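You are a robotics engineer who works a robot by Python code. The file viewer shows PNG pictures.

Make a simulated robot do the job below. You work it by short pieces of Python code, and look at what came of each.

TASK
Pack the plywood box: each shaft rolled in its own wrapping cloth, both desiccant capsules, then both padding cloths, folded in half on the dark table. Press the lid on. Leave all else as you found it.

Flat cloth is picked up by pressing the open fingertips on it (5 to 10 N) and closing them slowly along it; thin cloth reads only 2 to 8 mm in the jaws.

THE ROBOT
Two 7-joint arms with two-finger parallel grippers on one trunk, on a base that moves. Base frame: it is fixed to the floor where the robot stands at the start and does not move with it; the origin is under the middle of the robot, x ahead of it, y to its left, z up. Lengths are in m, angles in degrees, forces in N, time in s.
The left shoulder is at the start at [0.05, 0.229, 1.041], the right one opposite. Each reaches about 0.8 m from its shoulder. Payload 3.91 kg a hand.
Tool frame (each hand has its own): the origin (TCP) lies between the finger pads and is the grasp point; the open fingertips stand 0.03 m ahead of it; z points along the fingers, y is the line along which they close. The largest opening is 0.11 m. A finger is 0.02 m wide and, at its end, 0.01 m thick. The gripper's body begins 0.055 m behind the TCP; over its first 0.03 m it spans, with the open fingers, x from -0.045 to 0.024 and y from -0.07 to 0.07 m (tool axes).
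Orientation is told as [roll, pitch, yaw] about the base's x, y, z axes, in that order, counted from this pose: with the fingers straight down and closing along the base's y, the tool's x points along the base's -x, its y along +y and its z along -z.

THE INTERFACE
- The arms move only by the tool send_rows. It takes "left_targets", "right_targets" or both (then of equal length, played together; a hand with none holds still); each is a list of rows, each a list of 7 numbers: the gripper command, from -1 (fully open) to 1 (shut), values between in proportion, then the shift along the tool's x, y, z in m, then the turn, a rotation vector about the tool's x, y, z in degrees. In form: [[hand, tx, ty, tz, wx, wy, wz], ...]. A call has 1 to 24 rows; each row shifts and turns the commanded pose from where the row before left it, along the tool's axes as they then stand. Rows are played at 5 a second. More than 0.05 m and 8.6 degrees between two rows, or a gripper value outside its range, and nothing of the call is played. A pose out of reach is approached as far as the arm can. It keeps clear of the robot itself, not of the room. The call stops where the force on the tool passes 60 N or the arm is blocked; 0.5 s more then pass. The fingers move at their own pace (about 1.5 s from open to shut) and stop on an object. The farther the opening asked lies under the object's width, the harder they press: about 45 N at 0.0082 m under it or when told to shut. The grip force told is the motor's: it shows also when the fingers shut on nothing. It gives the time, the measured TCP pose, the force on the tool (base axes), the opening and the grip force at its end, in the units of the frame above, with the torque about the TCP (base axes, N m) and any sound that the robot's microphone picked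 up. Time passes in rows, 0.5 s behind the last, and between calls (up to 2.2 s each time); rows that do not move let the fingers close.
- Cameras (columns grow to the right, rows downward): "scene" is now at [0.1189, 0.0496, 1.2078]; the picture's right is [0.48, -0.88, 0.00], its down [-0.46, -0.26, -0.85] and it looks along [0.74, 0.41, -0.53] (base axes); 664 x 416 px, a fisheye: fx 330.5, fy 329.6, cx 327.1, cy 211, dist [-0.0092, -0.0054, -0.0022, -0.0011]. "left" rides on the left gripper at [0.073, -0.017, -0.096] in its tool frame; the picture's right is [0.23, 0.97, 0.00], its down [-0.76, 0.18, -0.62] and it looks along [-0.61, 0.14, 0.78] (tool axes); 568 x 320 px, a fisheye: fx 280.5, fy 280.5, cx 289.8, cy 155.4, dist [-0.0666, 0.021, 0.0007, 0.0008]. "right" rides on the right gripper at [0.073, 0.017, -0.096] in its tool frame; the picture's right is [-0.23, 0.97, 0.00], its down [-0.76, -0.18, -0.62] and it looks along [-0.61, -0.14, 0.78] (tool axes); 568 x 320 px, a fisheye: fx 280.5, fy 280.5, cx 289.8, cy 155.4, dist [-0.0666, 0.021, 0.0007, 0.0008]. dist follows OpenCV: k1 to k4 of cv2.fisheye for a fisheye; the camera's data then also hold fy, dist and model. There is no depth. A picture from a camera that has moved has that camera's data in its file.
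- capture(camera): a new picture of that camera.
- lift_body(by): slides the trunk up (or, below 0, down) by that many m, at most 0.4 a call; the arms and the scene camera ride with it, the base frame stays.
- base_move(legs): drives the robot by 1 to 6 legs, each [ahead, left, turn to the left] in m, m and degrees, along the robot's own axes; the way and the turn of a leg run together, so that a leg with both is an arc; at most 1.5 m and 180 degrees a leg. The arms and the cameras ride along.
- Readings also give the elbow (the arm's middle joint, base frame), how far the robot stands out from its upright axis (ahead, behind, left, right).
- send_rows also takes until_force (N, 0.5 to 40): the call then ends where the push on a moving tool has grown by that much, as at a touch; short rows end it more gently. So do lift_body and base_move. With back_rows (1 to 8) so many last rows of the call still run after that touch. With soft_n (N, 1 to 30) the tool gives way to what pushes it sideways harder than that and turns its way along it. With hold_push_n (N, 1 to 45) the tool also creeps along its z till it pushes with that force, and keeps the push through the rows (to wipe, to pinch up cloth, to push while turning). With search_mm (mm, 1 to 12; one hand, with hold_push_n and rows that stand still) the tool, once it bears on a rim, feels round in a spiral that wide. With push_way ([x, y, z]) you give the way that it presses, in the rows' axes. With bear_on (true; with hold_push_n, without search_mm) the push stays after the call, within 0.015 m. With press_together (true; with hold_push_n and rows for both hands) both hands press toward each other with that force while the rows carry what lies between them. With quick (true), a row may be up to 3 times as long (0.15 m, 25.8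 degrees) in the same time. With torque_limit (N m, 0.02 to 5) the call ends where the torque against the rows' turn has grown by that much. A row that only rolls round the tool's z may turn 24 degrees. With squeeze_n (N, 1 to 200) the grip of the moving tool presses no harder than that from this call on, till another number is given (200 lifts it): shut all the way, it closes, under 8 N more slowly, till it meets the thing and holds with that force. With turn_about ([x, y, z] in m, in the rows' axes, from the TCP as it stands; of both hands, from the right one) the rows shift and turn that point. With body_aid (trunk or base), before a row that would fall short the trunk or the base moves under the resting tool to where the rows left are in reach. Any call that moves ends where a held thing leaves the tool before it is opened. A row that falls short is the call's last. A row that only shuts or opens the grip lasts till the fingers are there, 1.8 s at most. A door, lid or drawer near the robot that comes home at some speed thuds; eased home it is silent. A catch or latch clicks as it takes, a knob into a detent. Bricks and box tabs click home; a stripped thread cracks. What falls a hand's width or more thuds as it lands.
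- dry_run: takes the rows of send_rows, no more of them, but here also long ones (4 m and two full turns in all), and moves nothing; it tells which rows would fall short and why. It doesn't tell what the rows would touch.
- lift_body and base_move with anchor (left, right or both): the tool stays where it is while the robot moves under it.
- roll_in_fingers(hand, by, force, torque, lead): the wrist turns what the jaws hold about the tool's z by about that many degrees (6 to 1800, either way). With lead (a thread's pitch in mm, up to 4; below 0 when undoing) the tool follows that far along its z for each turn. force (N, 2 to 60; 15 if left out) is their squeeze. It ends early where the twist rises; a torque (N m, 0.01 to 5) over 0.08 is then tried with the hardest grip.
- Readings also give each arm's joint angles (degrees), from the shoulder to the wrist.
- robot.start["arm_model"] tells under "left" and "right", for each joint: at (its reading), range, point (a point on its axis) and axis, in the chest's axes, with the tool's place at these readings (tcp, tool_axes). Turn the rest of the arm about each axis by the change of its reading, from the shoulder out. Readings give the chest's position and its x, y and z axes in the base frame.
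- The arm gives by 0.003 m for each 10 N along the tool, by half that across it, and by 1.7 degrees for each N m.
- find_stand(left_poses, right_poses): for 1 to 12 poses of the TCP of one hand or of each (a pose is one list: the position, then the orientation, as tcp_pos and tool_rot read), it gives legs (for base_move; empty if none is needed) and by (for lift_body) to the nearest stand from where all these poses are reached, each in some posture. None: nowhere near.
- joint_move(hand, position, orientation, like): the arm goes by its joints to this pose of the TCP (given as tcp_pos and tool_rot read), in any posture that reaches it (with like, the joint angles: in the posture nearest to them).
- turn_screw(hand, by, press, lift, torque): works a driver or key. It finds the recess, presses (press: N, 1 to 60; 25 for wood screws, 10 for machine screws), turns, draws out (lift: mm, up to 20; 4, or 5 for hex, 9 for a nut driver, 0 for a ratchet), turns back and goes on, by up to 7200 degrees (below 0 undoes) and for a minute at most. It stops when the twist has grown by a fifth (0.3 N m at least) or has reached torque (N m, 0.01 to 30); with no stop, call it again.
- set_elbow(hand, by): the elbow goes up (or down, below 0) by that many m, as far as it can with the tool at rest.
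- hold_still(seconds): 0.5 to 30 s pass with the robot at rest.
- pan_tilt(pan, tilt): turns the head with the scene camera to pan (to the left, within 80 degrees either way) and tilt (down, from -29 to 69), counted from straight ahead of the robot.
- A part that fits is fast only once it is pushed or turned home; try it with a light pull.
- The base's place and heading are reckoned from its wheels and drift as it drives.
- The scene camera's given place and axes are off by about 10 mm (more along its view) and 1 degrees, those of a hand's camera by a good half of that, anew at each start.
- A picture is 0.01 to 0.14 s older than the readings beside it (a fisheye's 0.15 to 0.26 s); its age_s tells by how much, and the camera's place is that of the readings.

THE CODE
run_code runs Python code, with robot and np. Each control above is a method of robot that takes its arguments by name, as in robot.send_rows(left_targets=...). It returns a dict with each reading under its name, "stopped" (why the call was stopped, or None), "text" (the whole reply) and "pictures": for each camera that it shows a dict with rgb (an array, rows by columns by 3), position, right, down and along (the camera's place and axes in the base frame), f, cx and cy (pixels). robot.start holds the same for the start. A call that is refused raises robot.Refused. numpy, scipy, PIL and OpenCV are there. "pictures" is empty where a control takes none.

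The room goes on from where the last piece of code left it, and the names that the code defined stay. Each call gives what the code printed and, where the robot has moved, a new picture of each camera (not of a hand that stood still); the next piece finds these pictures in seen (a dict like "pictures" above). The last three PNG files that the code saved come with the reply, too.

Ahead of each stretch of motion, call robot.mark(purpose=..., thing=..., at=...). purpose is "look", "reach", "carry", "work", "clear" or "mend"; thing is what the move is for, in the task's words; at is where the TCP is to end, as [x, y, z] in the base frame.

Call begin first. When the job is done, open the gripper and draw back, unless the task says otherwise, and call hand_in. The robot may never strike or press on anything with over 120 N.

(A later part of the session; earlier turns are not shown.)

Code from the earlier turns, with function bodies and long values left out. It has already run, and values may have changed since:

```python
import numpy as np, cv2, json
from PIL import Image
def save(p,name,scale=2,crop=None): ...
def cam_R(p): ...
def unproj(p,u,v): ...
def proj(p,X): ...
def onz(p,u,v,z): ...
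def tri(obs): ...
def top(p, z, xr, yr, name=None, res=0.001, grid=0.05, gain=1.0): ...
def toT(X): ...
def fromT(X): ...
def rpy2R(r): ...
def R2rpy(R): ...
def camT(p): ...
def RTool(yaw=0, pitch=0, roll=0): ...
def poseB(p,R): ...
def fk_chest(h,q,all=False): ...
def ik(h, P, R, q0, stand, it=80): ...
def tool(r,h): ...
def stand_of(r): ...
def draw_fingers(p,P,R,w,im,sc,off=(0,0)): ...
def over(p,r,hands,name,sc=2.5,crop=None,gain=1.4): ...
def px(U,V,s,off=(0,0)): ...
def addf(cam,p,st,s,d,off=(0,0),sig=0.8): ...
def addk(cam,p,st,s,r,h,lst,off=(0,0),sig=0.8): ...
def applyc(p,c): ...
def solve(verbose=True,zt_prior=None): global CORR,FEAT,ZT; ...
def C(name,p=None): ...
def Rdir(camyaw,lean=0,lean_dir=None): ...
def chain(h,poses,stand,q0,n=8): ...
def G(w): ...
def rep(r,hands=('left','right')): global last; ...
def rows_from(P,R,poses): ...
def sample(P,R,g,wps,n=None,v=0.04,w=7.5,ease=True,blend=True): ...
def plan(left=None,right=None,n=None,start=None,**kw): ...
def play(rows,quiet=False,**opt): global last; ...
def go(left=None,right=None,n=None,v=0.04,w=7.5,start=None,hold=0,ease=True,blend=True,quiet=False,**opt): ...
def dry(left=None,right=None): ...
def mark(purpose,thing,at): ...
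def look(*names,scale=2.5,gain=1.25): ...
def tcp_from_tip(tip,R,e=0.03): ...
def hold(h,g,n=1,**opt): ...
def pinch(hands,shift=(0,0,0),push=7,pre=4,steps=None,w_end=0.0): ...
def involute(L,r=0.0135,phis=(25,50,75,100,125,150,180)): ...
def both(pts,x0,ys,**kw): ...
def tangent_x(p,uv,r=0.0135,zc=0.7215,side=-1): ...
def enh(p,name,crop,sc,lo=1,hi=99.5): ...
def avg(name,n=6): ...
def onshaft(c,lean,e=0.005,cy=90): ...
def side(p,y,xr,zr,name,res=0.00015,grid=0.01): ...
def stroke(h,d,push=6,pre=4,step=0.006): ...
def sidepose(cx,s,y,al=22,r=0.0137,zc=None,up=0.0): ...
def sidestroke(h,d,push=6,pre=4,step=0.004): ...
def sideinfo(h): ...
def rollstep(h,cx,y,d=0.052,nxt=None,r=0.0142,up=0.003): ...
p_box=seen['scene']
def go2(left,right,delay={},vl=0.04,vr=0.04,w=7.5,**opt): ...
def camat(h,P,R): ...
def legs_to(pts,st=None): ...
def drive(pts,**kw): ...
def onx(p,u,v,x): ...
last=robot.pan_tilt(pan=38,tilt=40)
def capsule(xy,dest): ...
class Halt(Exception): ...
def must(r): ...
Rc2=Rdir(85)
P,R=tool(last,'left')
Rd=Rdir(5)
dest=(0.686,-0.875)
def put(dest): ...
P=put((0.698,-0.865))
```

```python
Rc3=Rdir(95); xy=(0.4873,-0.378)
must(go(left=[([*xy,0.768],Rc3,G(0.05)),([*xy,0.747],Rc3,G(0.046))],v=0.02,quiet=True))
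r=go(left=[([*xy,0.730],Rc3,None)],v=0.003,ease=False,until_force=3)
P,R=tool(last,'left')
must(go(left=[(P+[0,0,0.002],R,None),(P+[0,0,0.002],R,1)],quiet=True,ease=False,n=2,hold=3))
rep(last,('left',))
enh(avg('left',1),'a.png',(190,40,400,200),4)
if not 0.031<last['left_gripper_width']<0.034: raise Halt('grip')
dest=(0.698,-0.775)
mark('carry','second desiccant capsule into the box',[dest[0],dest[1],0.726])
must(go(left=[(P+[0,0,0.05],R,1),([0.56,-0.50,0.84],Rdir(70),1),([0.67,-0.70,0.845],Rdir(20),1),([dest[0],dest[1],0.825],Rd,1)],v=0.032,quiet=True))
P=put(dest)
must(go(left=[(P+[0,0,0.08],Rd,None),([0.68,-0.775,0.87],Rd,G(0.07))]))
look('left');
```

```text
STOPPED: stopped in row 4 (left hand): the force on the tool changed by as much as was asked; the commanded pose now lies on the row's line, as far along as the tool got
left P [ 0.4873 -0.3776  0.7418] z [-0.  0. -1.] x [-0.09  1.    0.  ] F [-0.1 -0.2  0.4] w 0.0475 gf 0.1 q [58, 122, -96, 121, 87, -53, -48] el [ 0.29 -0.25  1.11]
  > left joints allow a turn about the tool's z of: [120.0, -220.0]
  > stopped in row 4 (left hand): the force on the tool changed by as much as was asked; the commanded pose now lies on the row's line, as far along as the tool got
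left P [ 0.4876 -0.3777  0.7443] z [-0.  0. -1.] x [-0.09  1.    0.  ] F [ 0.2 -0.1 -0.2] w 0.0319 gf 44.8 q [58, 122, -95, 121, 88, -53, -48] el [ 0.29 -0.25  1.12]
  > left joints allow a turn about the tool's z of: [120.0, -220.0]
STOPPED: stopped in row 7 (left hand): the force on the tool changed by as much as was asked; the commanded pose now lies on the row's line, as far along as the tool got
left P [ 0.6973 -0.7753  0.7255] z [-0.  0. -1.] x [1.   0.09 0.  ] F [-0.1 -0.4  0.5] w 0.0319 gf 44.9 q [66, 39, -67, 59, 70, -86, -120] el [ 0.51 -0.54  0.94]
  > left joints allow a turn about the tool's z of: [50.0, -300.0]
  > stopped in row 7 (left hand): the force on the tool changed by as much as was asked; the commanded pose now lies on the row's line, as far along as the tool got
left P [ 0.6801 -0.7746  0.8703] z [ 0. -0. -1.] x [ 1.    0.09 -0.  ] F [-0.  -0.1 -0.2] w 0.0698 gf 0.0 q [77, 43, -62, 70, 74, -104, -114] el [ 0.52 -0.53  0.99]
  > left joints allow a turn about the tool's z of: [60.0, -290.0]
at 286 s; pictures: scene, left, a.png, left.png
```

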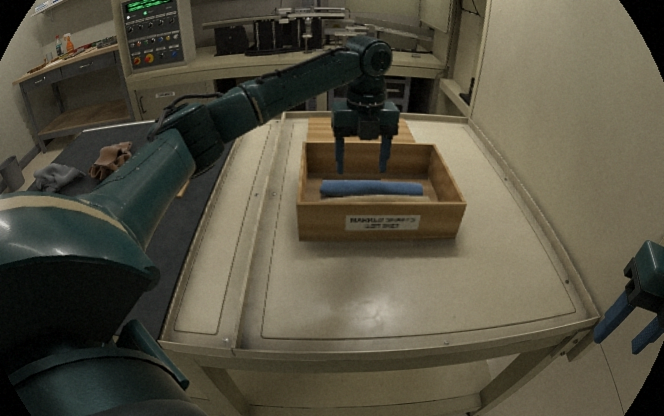

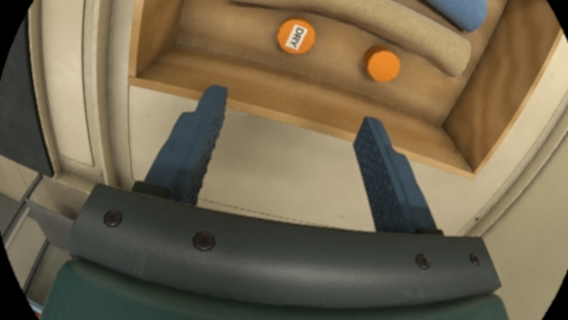

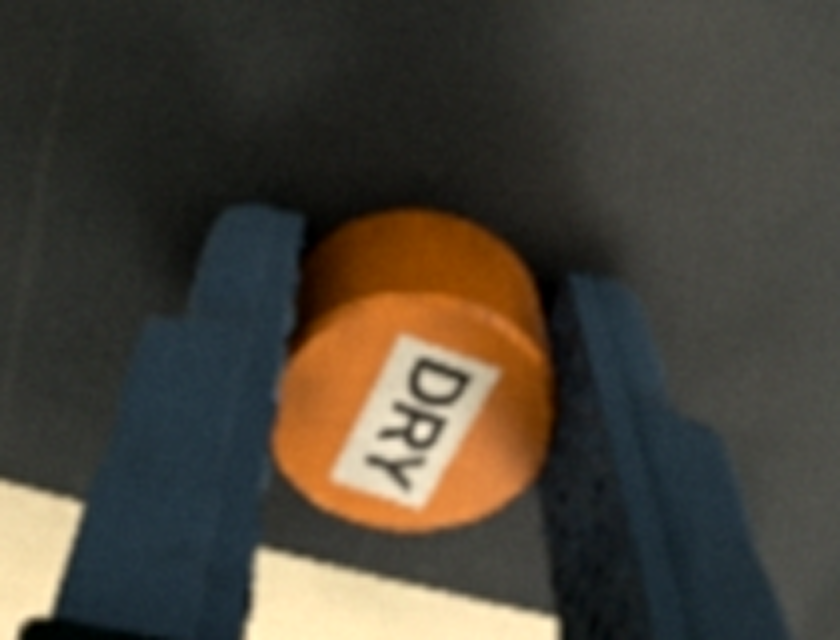

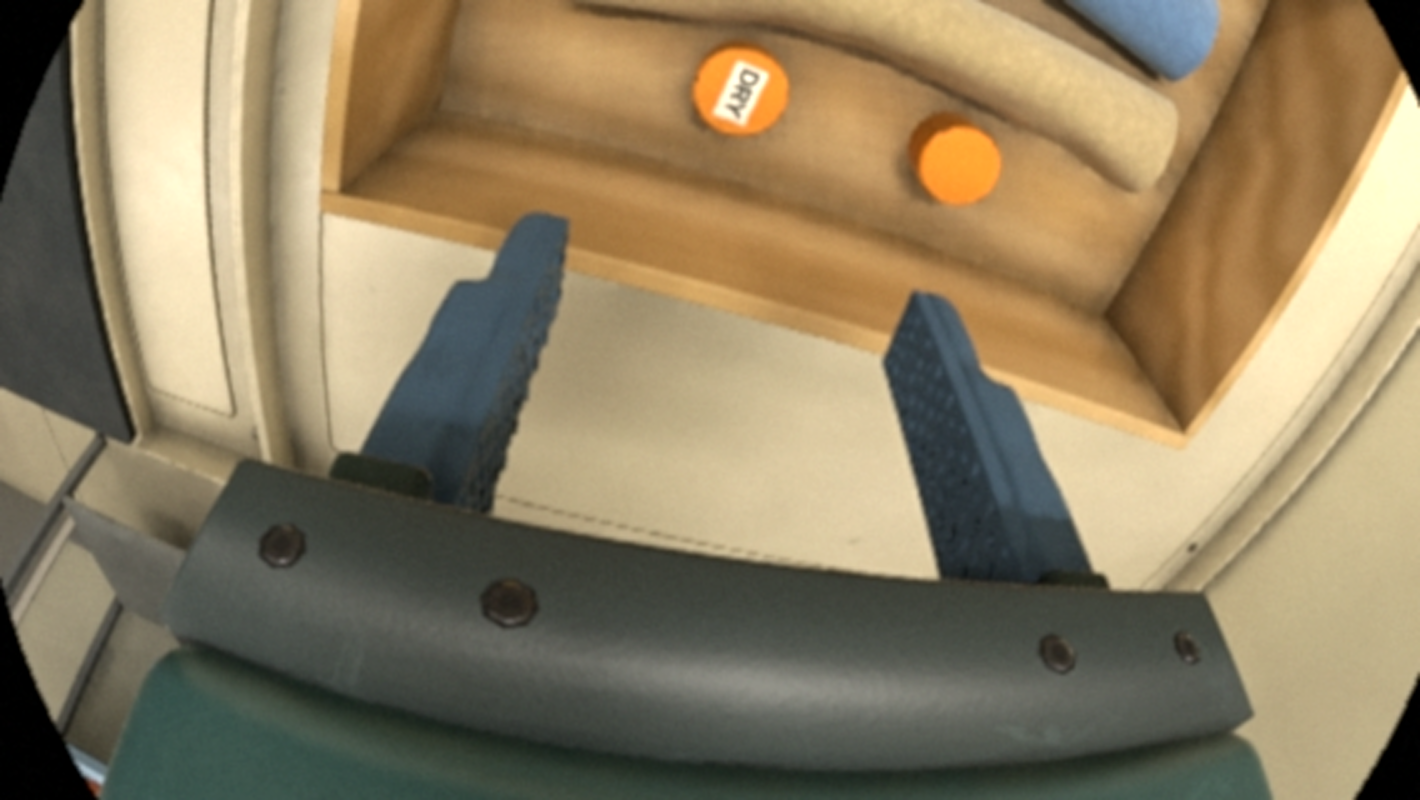

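```python
mark('reach','grey padding cloth',[0.72,0.17,0.86])
must(drive([(-0.05,-0.42,-28),(-0.04,-0.12,-20),(0.04,-0.01,-16)]))
last=robot.pan_tilt(pan=18,tilt=38)
look('scene')
```

```text
left P [0.6736 0.1593 0.8694] z [-0. -0. -1.] x [ 0.89  0.45 -0.  ] F [0.4 0.  0.1] w 0.0698 gf 0.0 q [77, 43, -62, 70, 74, -104, -114] el [0.43 0.33 0.99]
right P [ 0.3803 -0.2529  0.9208] z [-0. -0. -1.] x [ 0.99 -0.11 -0.  ] F [ 0.3  0.3 -0.5] w 0.0593 gf 0.0 q [92, 42, -78, 114, -83, 101, 64] el [ 0.21 -0.49  1.05]
stand [  0.042  -0.003 -16.3     1.037] [0.62, 0.3, 0.5, 0.48]
at 294 s; pictures: scene, right, left, scene.png
```

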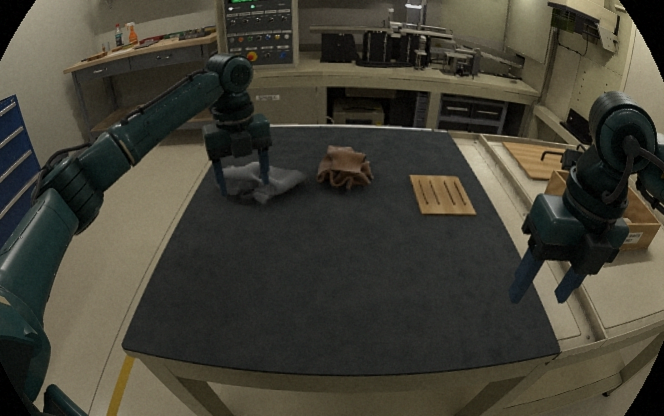

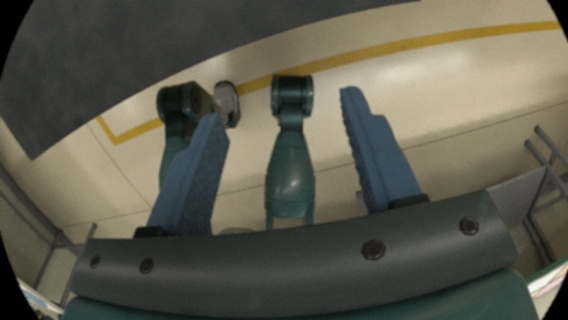

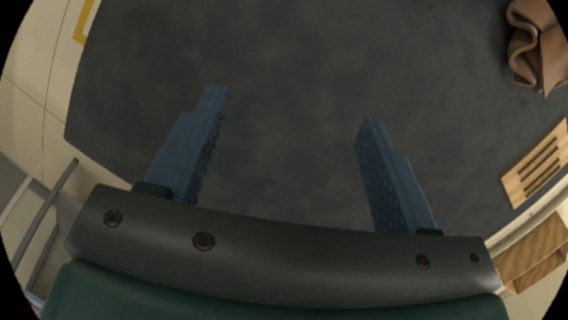

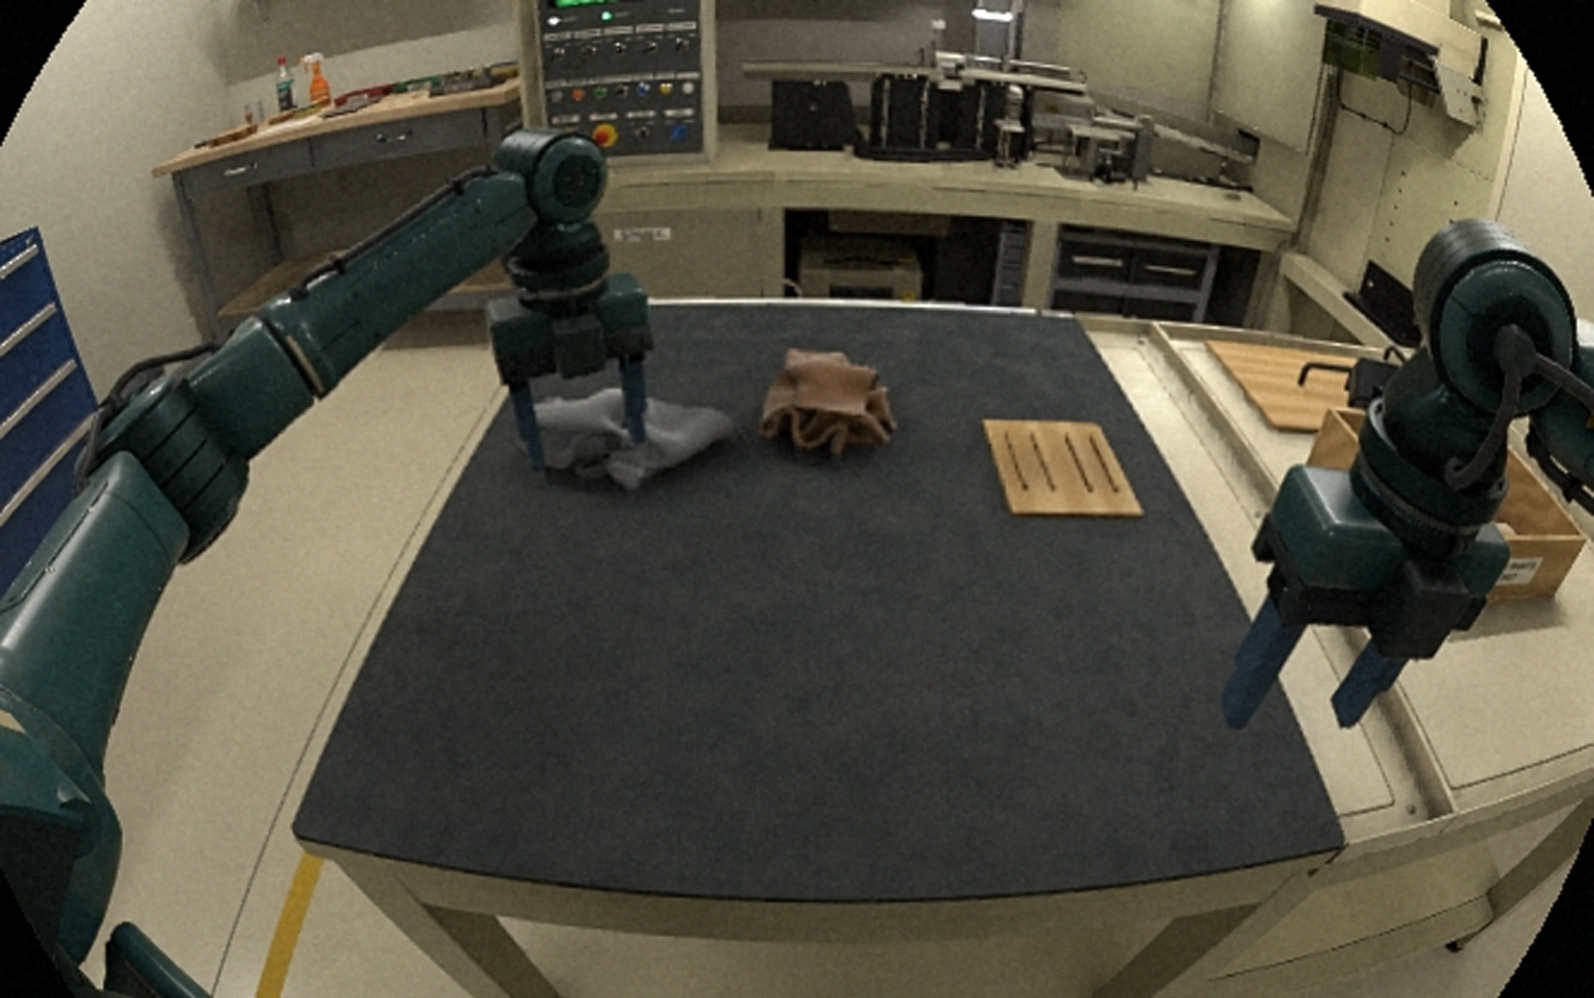

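```python
p_g0=seen['scene']
must(go(left=[([0.79,0.19,0.84],Rdir(0,55),G(0.07))]))
pl=avg('left',4); enh(pl,'a.png',(60,0,500,260),3.4)
enh(avg('scene',4),'b.png',(205,130,385,215),8)
enh(p_box,'c.png',(172,115,345,195),8)
```

```text
left P [0.7897 0.1899 0.8398] z [ 0.82 -0.   -0.57] x [0.57 0.   0.82] F [-0.1 -0.4 -0.2] w 0.0698 gf 0.1 q [65, 53, -68, 81, 31, -52, -122] el [0.4  0.38 0.96]
  > left joints allow a turn about the tool's z of: [90.0, -360.0]
at 296 s; pictures: scene, left, a.png, b.png, c.png
```

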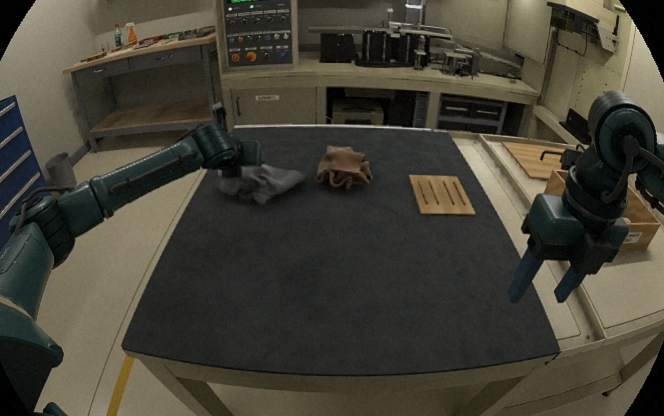

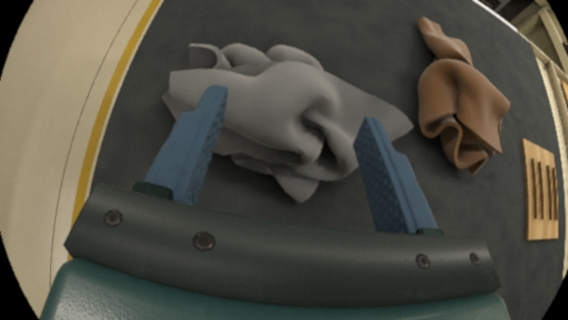

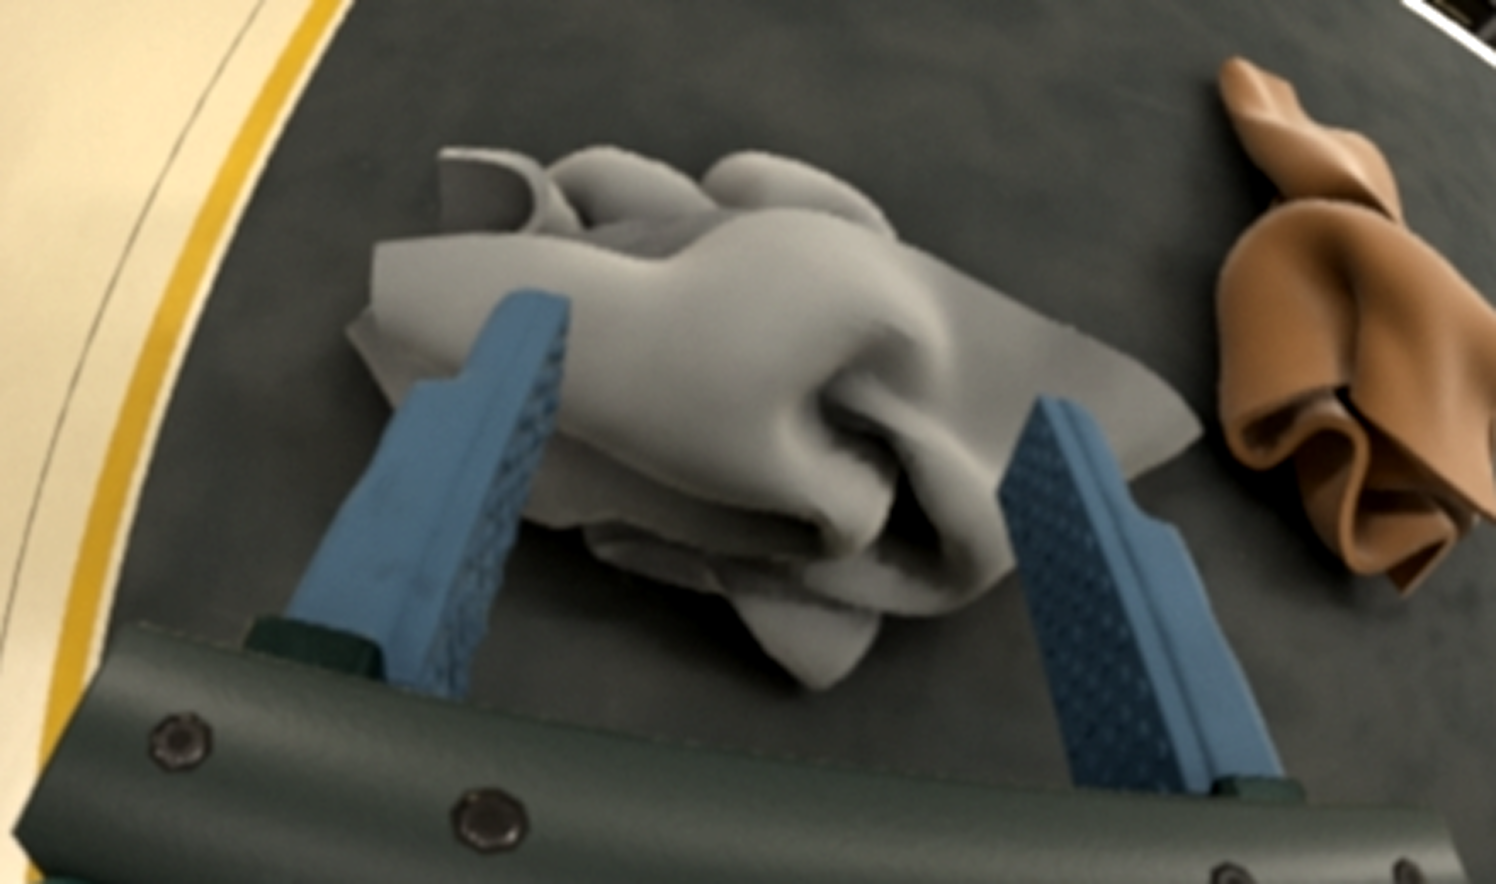

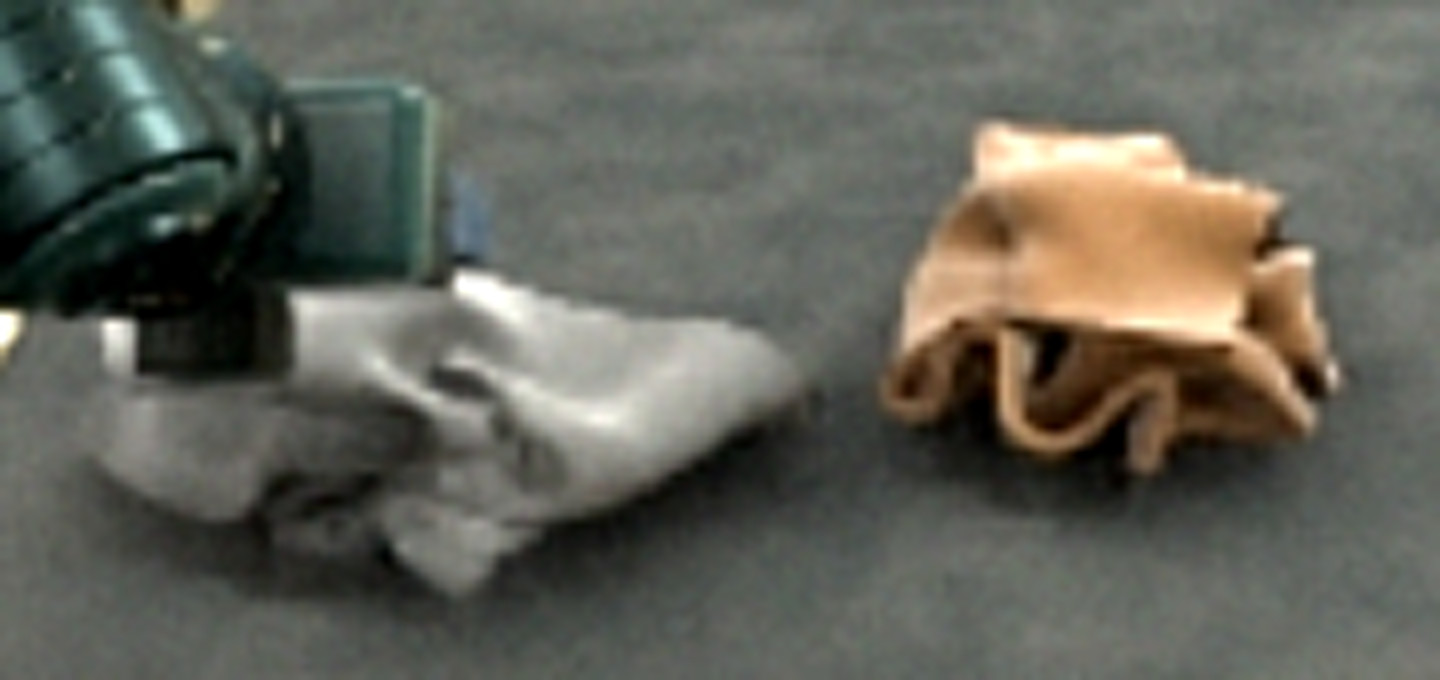

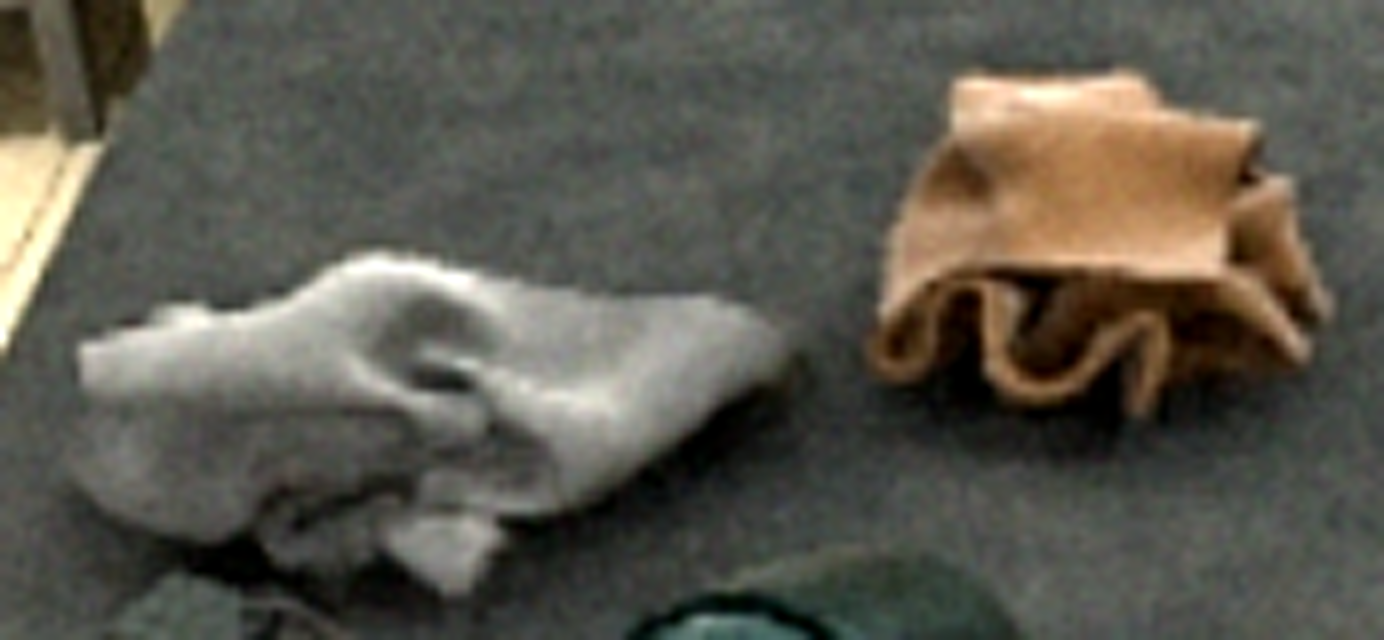

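```python
Ln=C('left'); Sn=C('scene'); G0=C('scene',p_g0)
for n,a,b in[('tip',(822,689),(458,594)),('right base',(880,618),(535,530)),('left base',(722,592),(388,530)),('right corner',(1202,432),(812,385)),('left fold end',(375,245),(105,325))]:
    print(n,tri([(Ln,*px(*a,3.4,(60,0))),(Sn,*px(*b,8,(205,130)))]))
top(Ln,0.722,(0.72,1.02),(0.02,0.38),'a.png',res=0.0003,grid=0.02,gain=1.4);
```

```text
tip (array([0.7879, 0.1592, 0.7158]), [array([-0.5,  0.2]), array([ 0.2, -0.1])])
right base (array([0.81  , 0.143 , 0.7206]), [array([ 4.5, -1.6]), array([-1.5,  0.9])])
left base (array([0.808 , 0.1863, 0.7233]), [array([ 2.6, -0.7]), array([-0.8,  0.3])])
right corner (array([0.8734, 0.0589, 0.7368]), [array([-1.4,  0.9]), array([ 0.5, -0.6])])
left fold end (array([0.8636, 0.2855, 0.7645]), [array([1. , 0.1]), array([-0.3, -0. ])])
at 296 s; pictures: a.png
```

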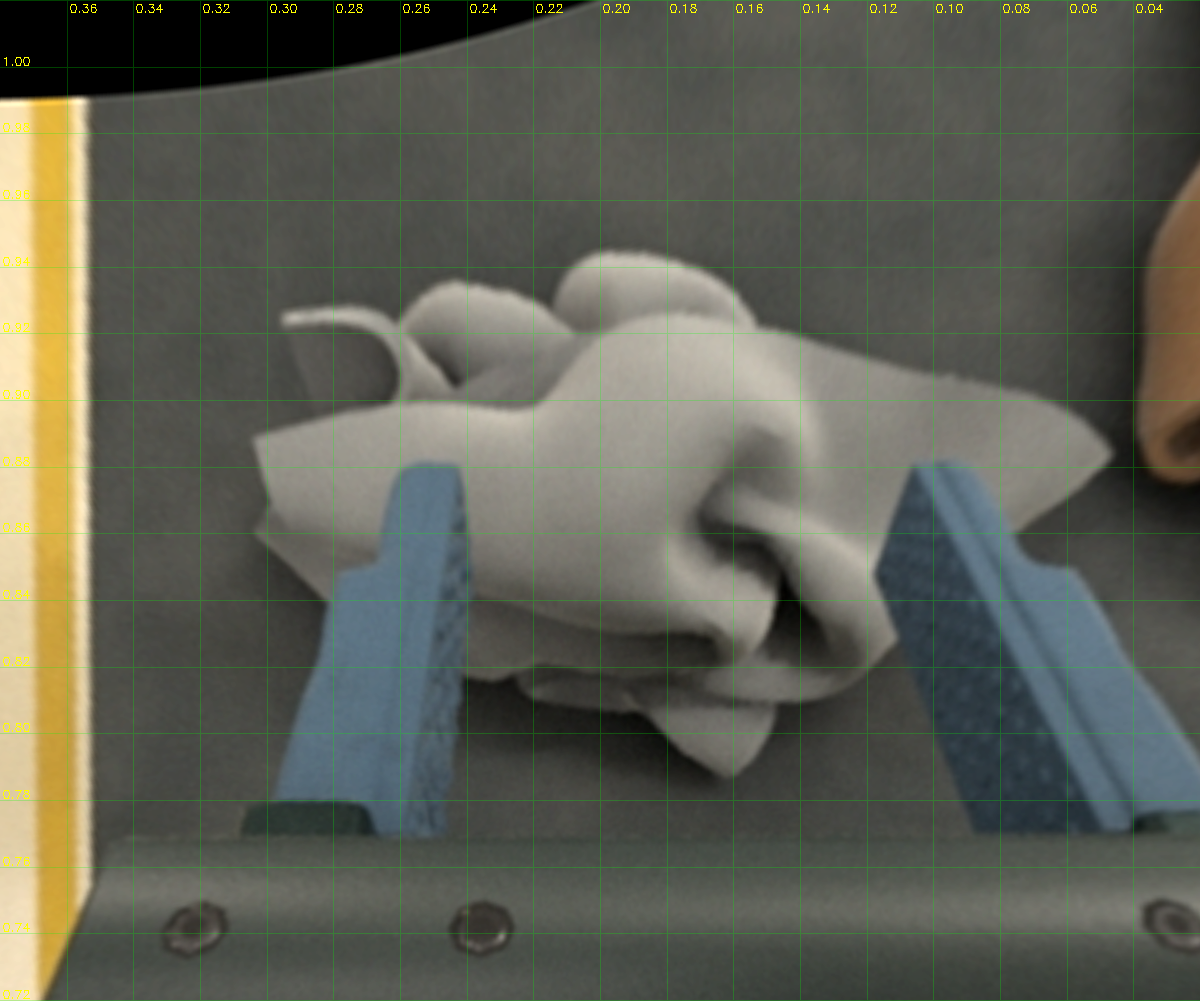

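```python
Rk=Rdir(0,28)
def lowc(p,R): return np.array(p,float)-R@[-0.01,0,0.03]
mark('reach','corner of the grey padding cloth',lowc([0.793,0.163,0.712],Rk))
must(go(left=[(lowc([0.778,0.165,0.76],Rk),Rk,G(0.05)),(lowc([0.785,0.163,0.728],Rk),Rk,G(0.044)),(lowc([0.791,0.163,0.719],Rk),Rk,G(0.044))],v=0.025,quiet=True))
r=go(left=[(lowc([0.794,0.163,0.704],Rk),Rk,None)],v=0.003,ease=False,until_force=3)
enh(avg('left',2),'a.png',(150,20,450,220),4)
P,R=tool(last,'left'); print(P+R@[-0.01,0,0.03])
```

```text
STOPPED: stopped in row 6 (left hand): the force on the tool changed by as much as was asked; the commanded pose now lies on the row's line, as far along as the tool got
left P [0.7878 0.1627 0.7428] z [ 0.47  0.   -0.88] x [0.88 0.   0.47] F [-0.4  0.1  0.4] w 0.0437 gf 0.0 q [67, 37, -69, 55, 55, -61, -144] el [0.43 0.3  0.94]
  > left joints allow a turn about the tool's z of: [30.0, -360.0]
  > stopped in row 6 (left hand): the force on the tool changed by as much as was asked; the commanded pose now lies on the row's line, as far along as the tool got
[0.7931 0.1627 0.7116]
at 299 s; pictures: scene, left, a.png
```

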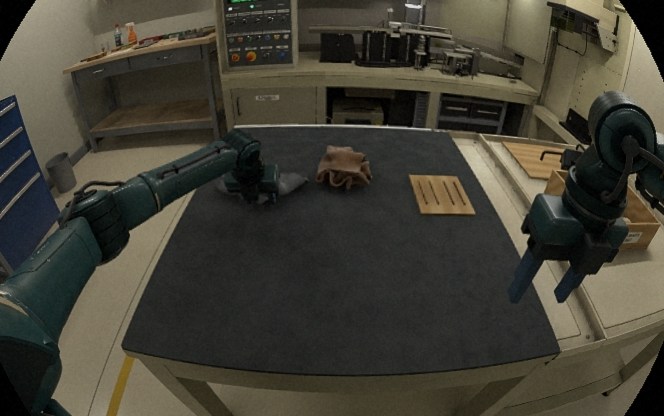

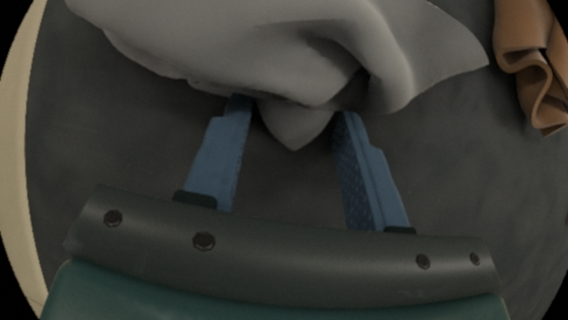

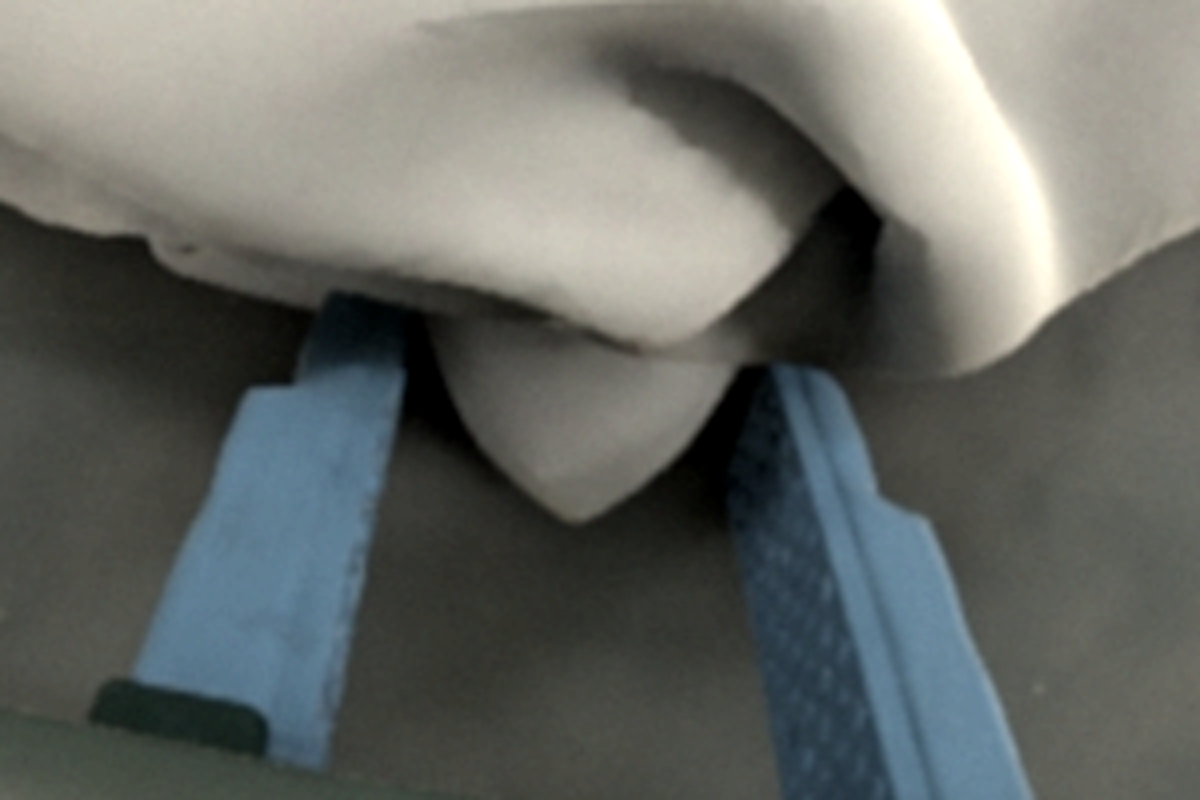

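```python
P,R=tool(last,'left')
play({'left':[[G(w),0,0,0,0,0,0] for w in(0.036,0.028,0.02,0.012,0.004)]+[[1.0,0,0,0,0,0,0]]*2})
enh(avg('left',1),'a.png',(150,20,450,220),4)
if last['left_gripper_width']>0.002:
    mark('work','grey padding cloth',P+[-0.04,-0.01,0.06])
    must(go(left=[(P+[-0.015,0,0.01],R,1),(P+[-0.04,-0.01,0.06],R,1)],v=0.02))
    enh(avg('left',1),'b.png',(100,0,500,260),3)
```

```text
left P [0.7875 0.1632 0.7429] z [ 0.46  0.   -0.89] x [ 0.89 -0.    0.46] F [ 0.2 -0.8  0.5] w 0.0072 gf 15.2 q [67, 37, -69, 54, 56, -62, -144] el [0.43 0.3  0.94]
  > left joints allow a turn about the tool's z of: [30.0, -360.0]
left P [0.7479 0.1523 0.8021] z [ 0.48  0.01 -0.88] x [0.88 0.   0.48] F [ 0.3 -0.4 -0.7] w 0.0072 gf 14.5 q [69, 45, -68, 74, 54, -72, -135] el [0.42 0.34 0.96]
  > left joints allow a turn about the tool's z of: [40.0, -360.0]
at 308 s; pictures: scene, left, a.png, b.png
```

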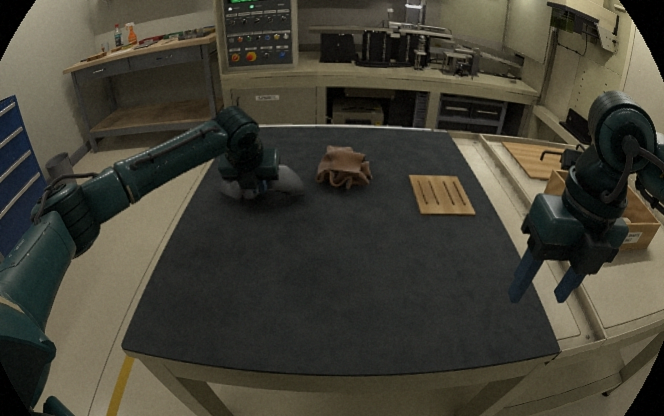

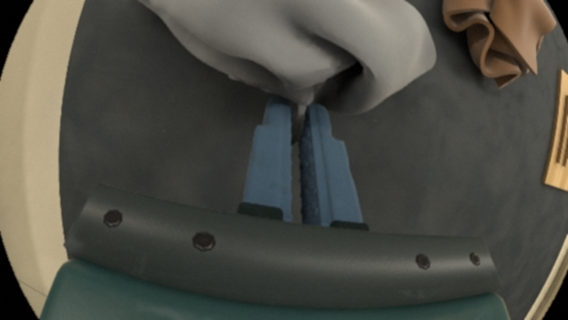

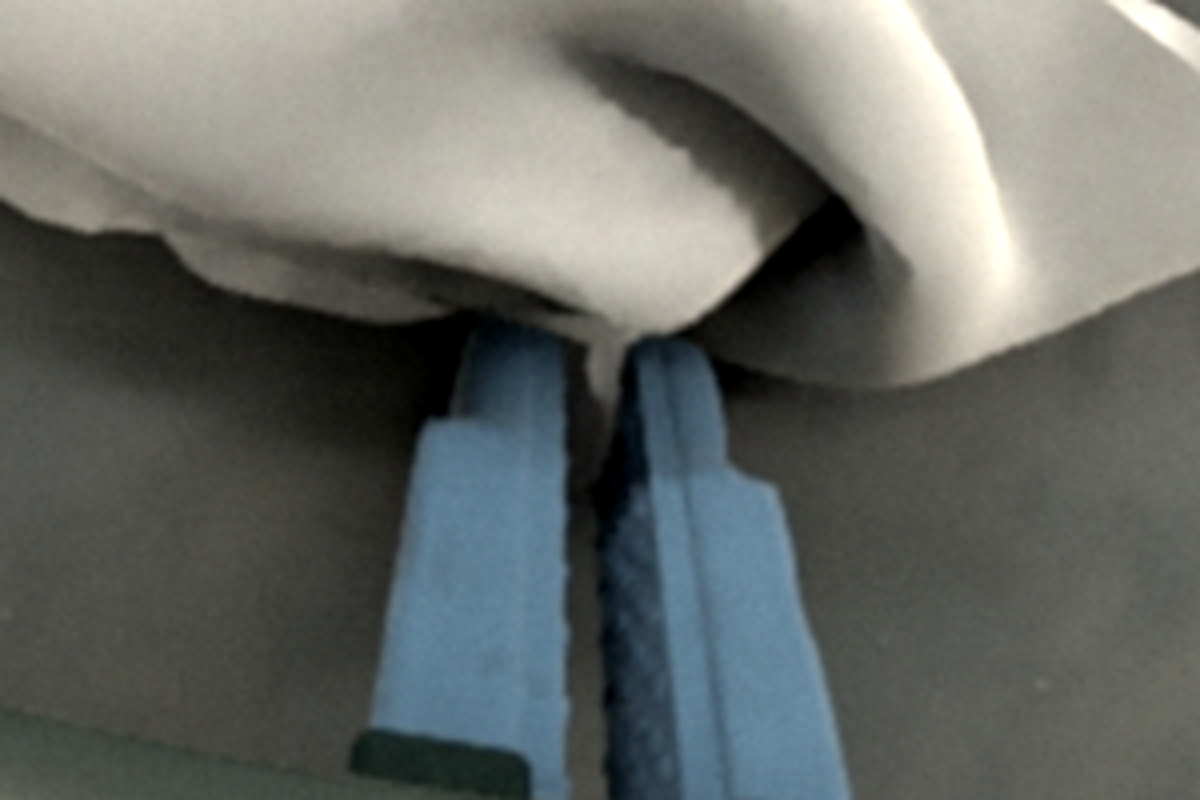

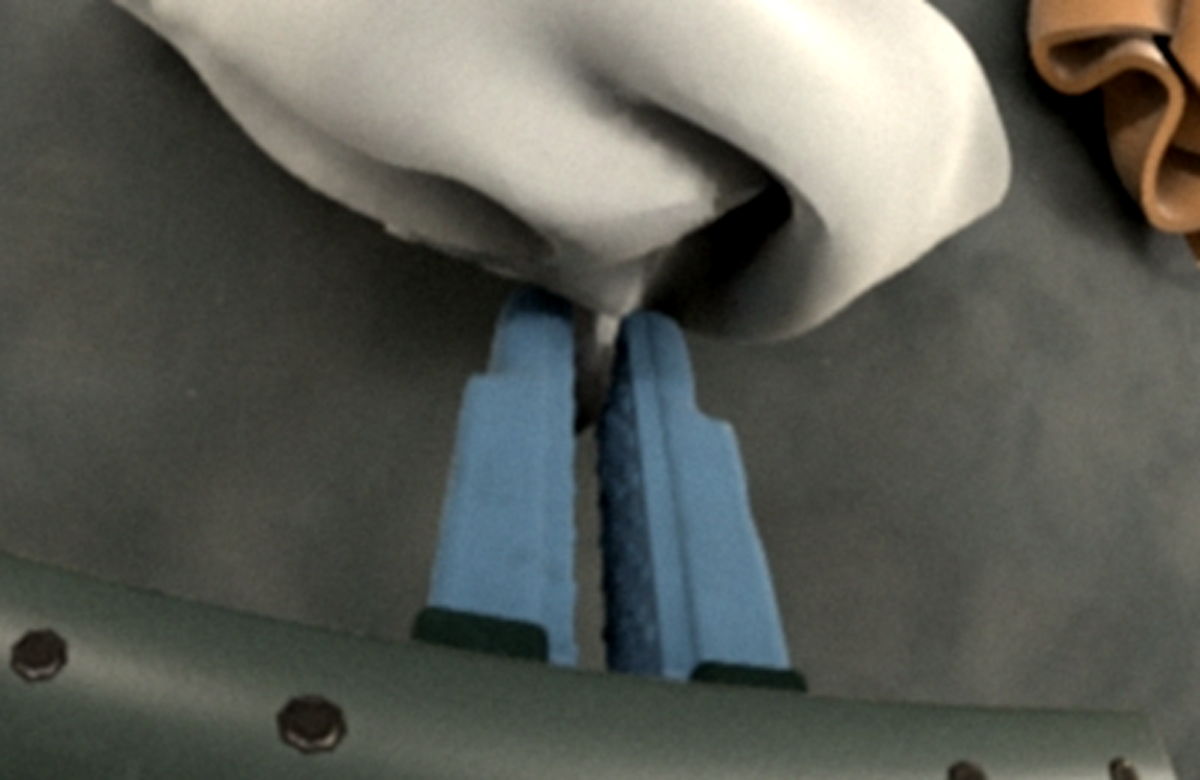

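```python
W=[([0.68,0.13,0.95],Rdir(0,35),1),([0.58,0.10,1.15],Rdir(-10,55),1)]
dry(left=W)
mark('work','grey padding cloth',W[-1][0])
must(go(left=W,v=0.035,hold=3))
last=robot.pan_tilt(pan=20,tilt=22)
look('scene','left',gain=1.5);
```

```text
DRY: every row is in reach
left P [0.5808 0.1023 1.1501] z [ 0.8  -0.14 -0.58] x [ 0.57 -0.09  0.82] F [ 0.2 -0.5 -0.7] w 0.007 gf 14.2 q [98, 52, -53, 116, 62, -103, -124] el [0.41 0.37 1.08]
  > left joints allow a turn about the tool's z of: [50.0, -300.0]
at 314 s; pictures: scene, left, scene.png, left.png
```

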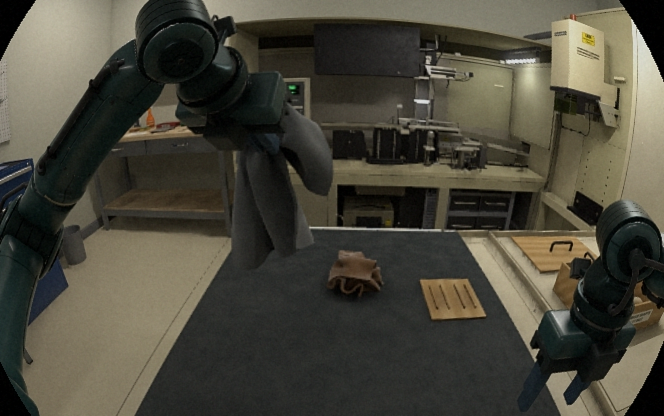

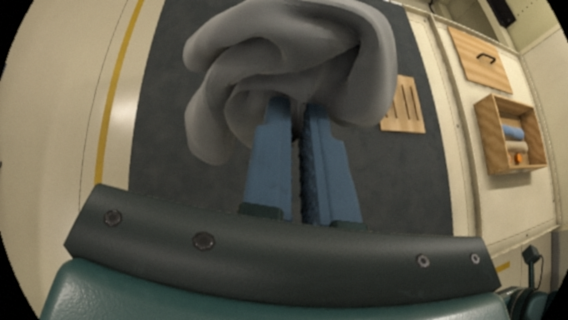

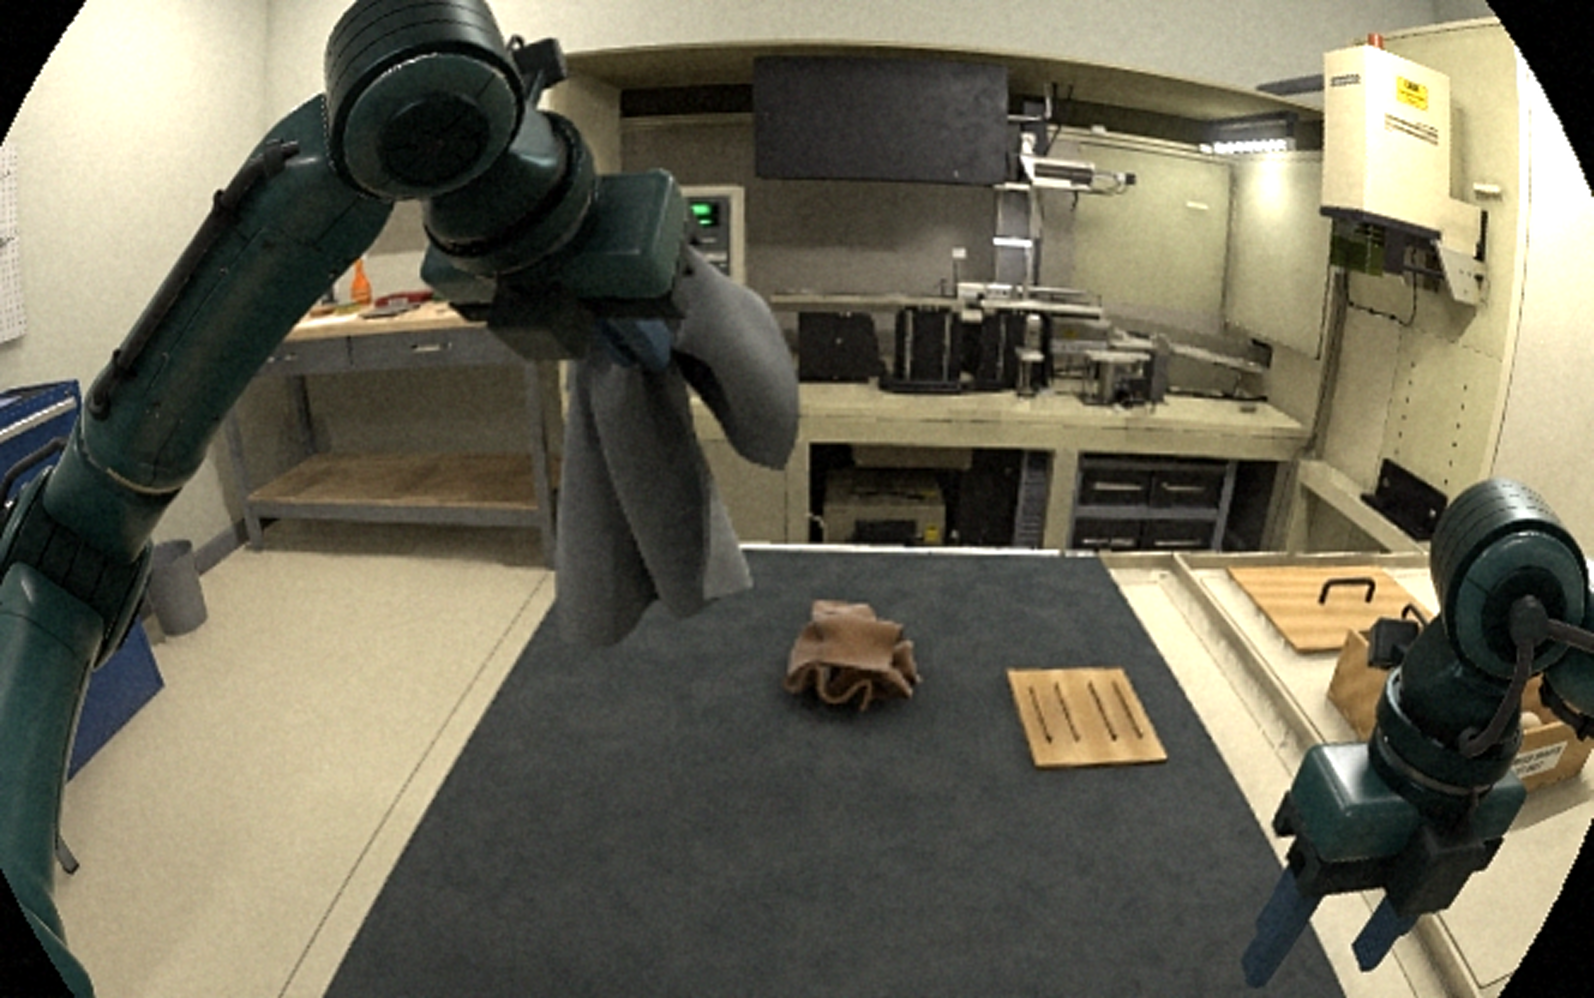

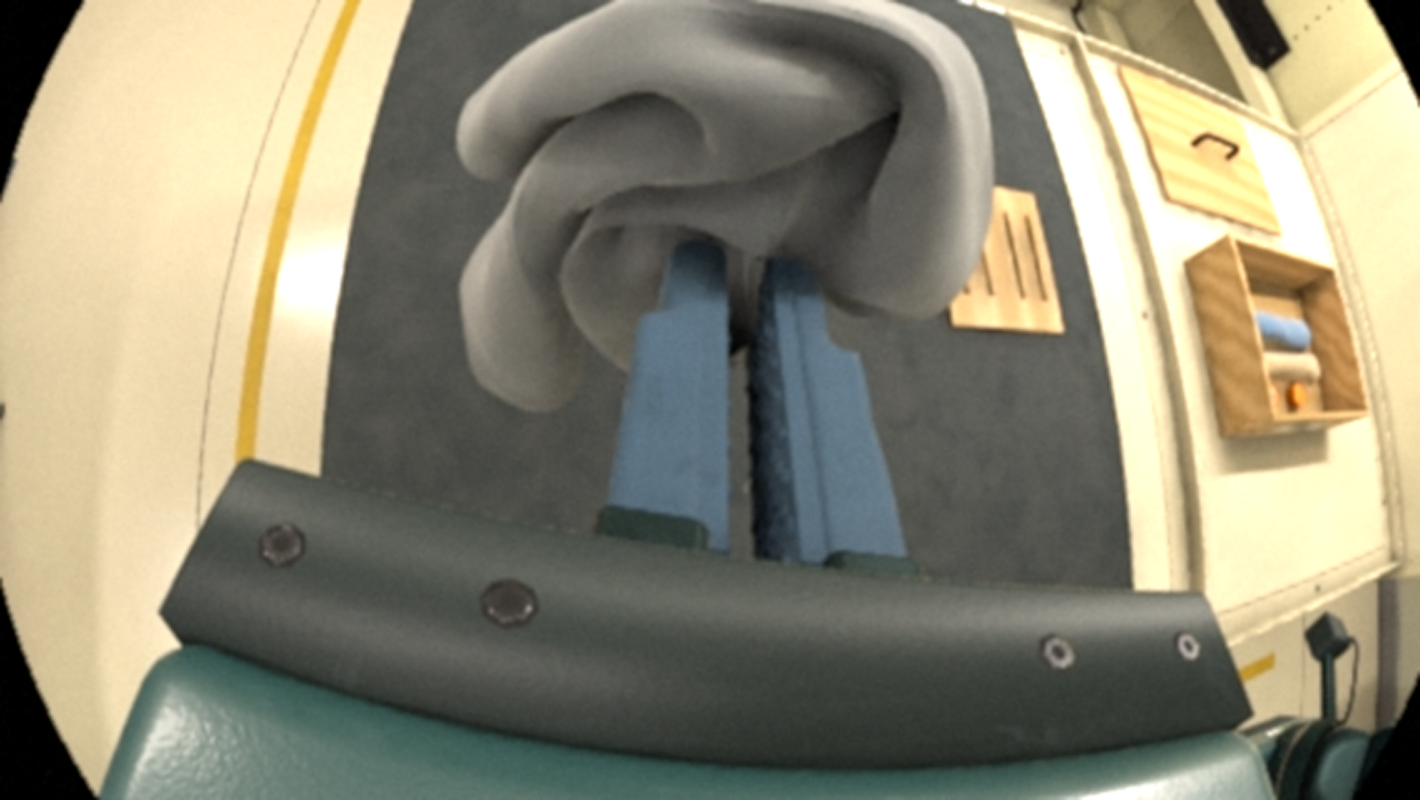

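```python
ps_a=avg('scene',6)
mark('work','grey padding cloth',tool(last,'left')[0])
must(drive([(0.04,0.0,0)],anchor='left'))
last=robot.pan_tilt(pan=4,tilt=22)
def gam(p,name,crop,sc,g=0.6,hi=99):
    im=p['rgb'][crop[1]:crop[3],crop[0]:crop[2]].astype(float)
    im=np.clip(im/np.percentile(im,hi),0,1)**g*255
    Image.fromarray(cv2.resize(im.astype(np.uint8),None,fx=sc,fy=sc,interpolation=cv2.INTER_CUBIC)).save(name)
gam(ps_a,'a.png',(200,80,360,290),4.5,0.8,80)
gam(avg('scene',6),'b.png',(200,80,360,290),4.5,0.8,80)
```

```text
left P [0.5809 0.1019 1.1496] z [ 0.8  -0.15 -0.57] x [ 0.57 -0.1   0.82] F [ 0.3 -0.3 -0.4] w 0.007 gf 13.6 q [99, 30, -58, 102, 58, -94, -128] el [0.36 0.37 1.09]
right P [ 0.4348 -0.1454  0.9208] z [-0. -0. -1.] x [ 0.99  0.17 -0.  ] F [-0.1  0.5 -0.1] w 0.0593 gf 0.1 q [92, 42, -78, 115, -83, 101, 64] el [ 0.33 -0.42  1.05]
stand [ 0.04   0.    -0.2    1.038] [0.57, 0.3, 0.44, 0.48]
at 320 s; pictures: scene, right, a.png, b.png
```

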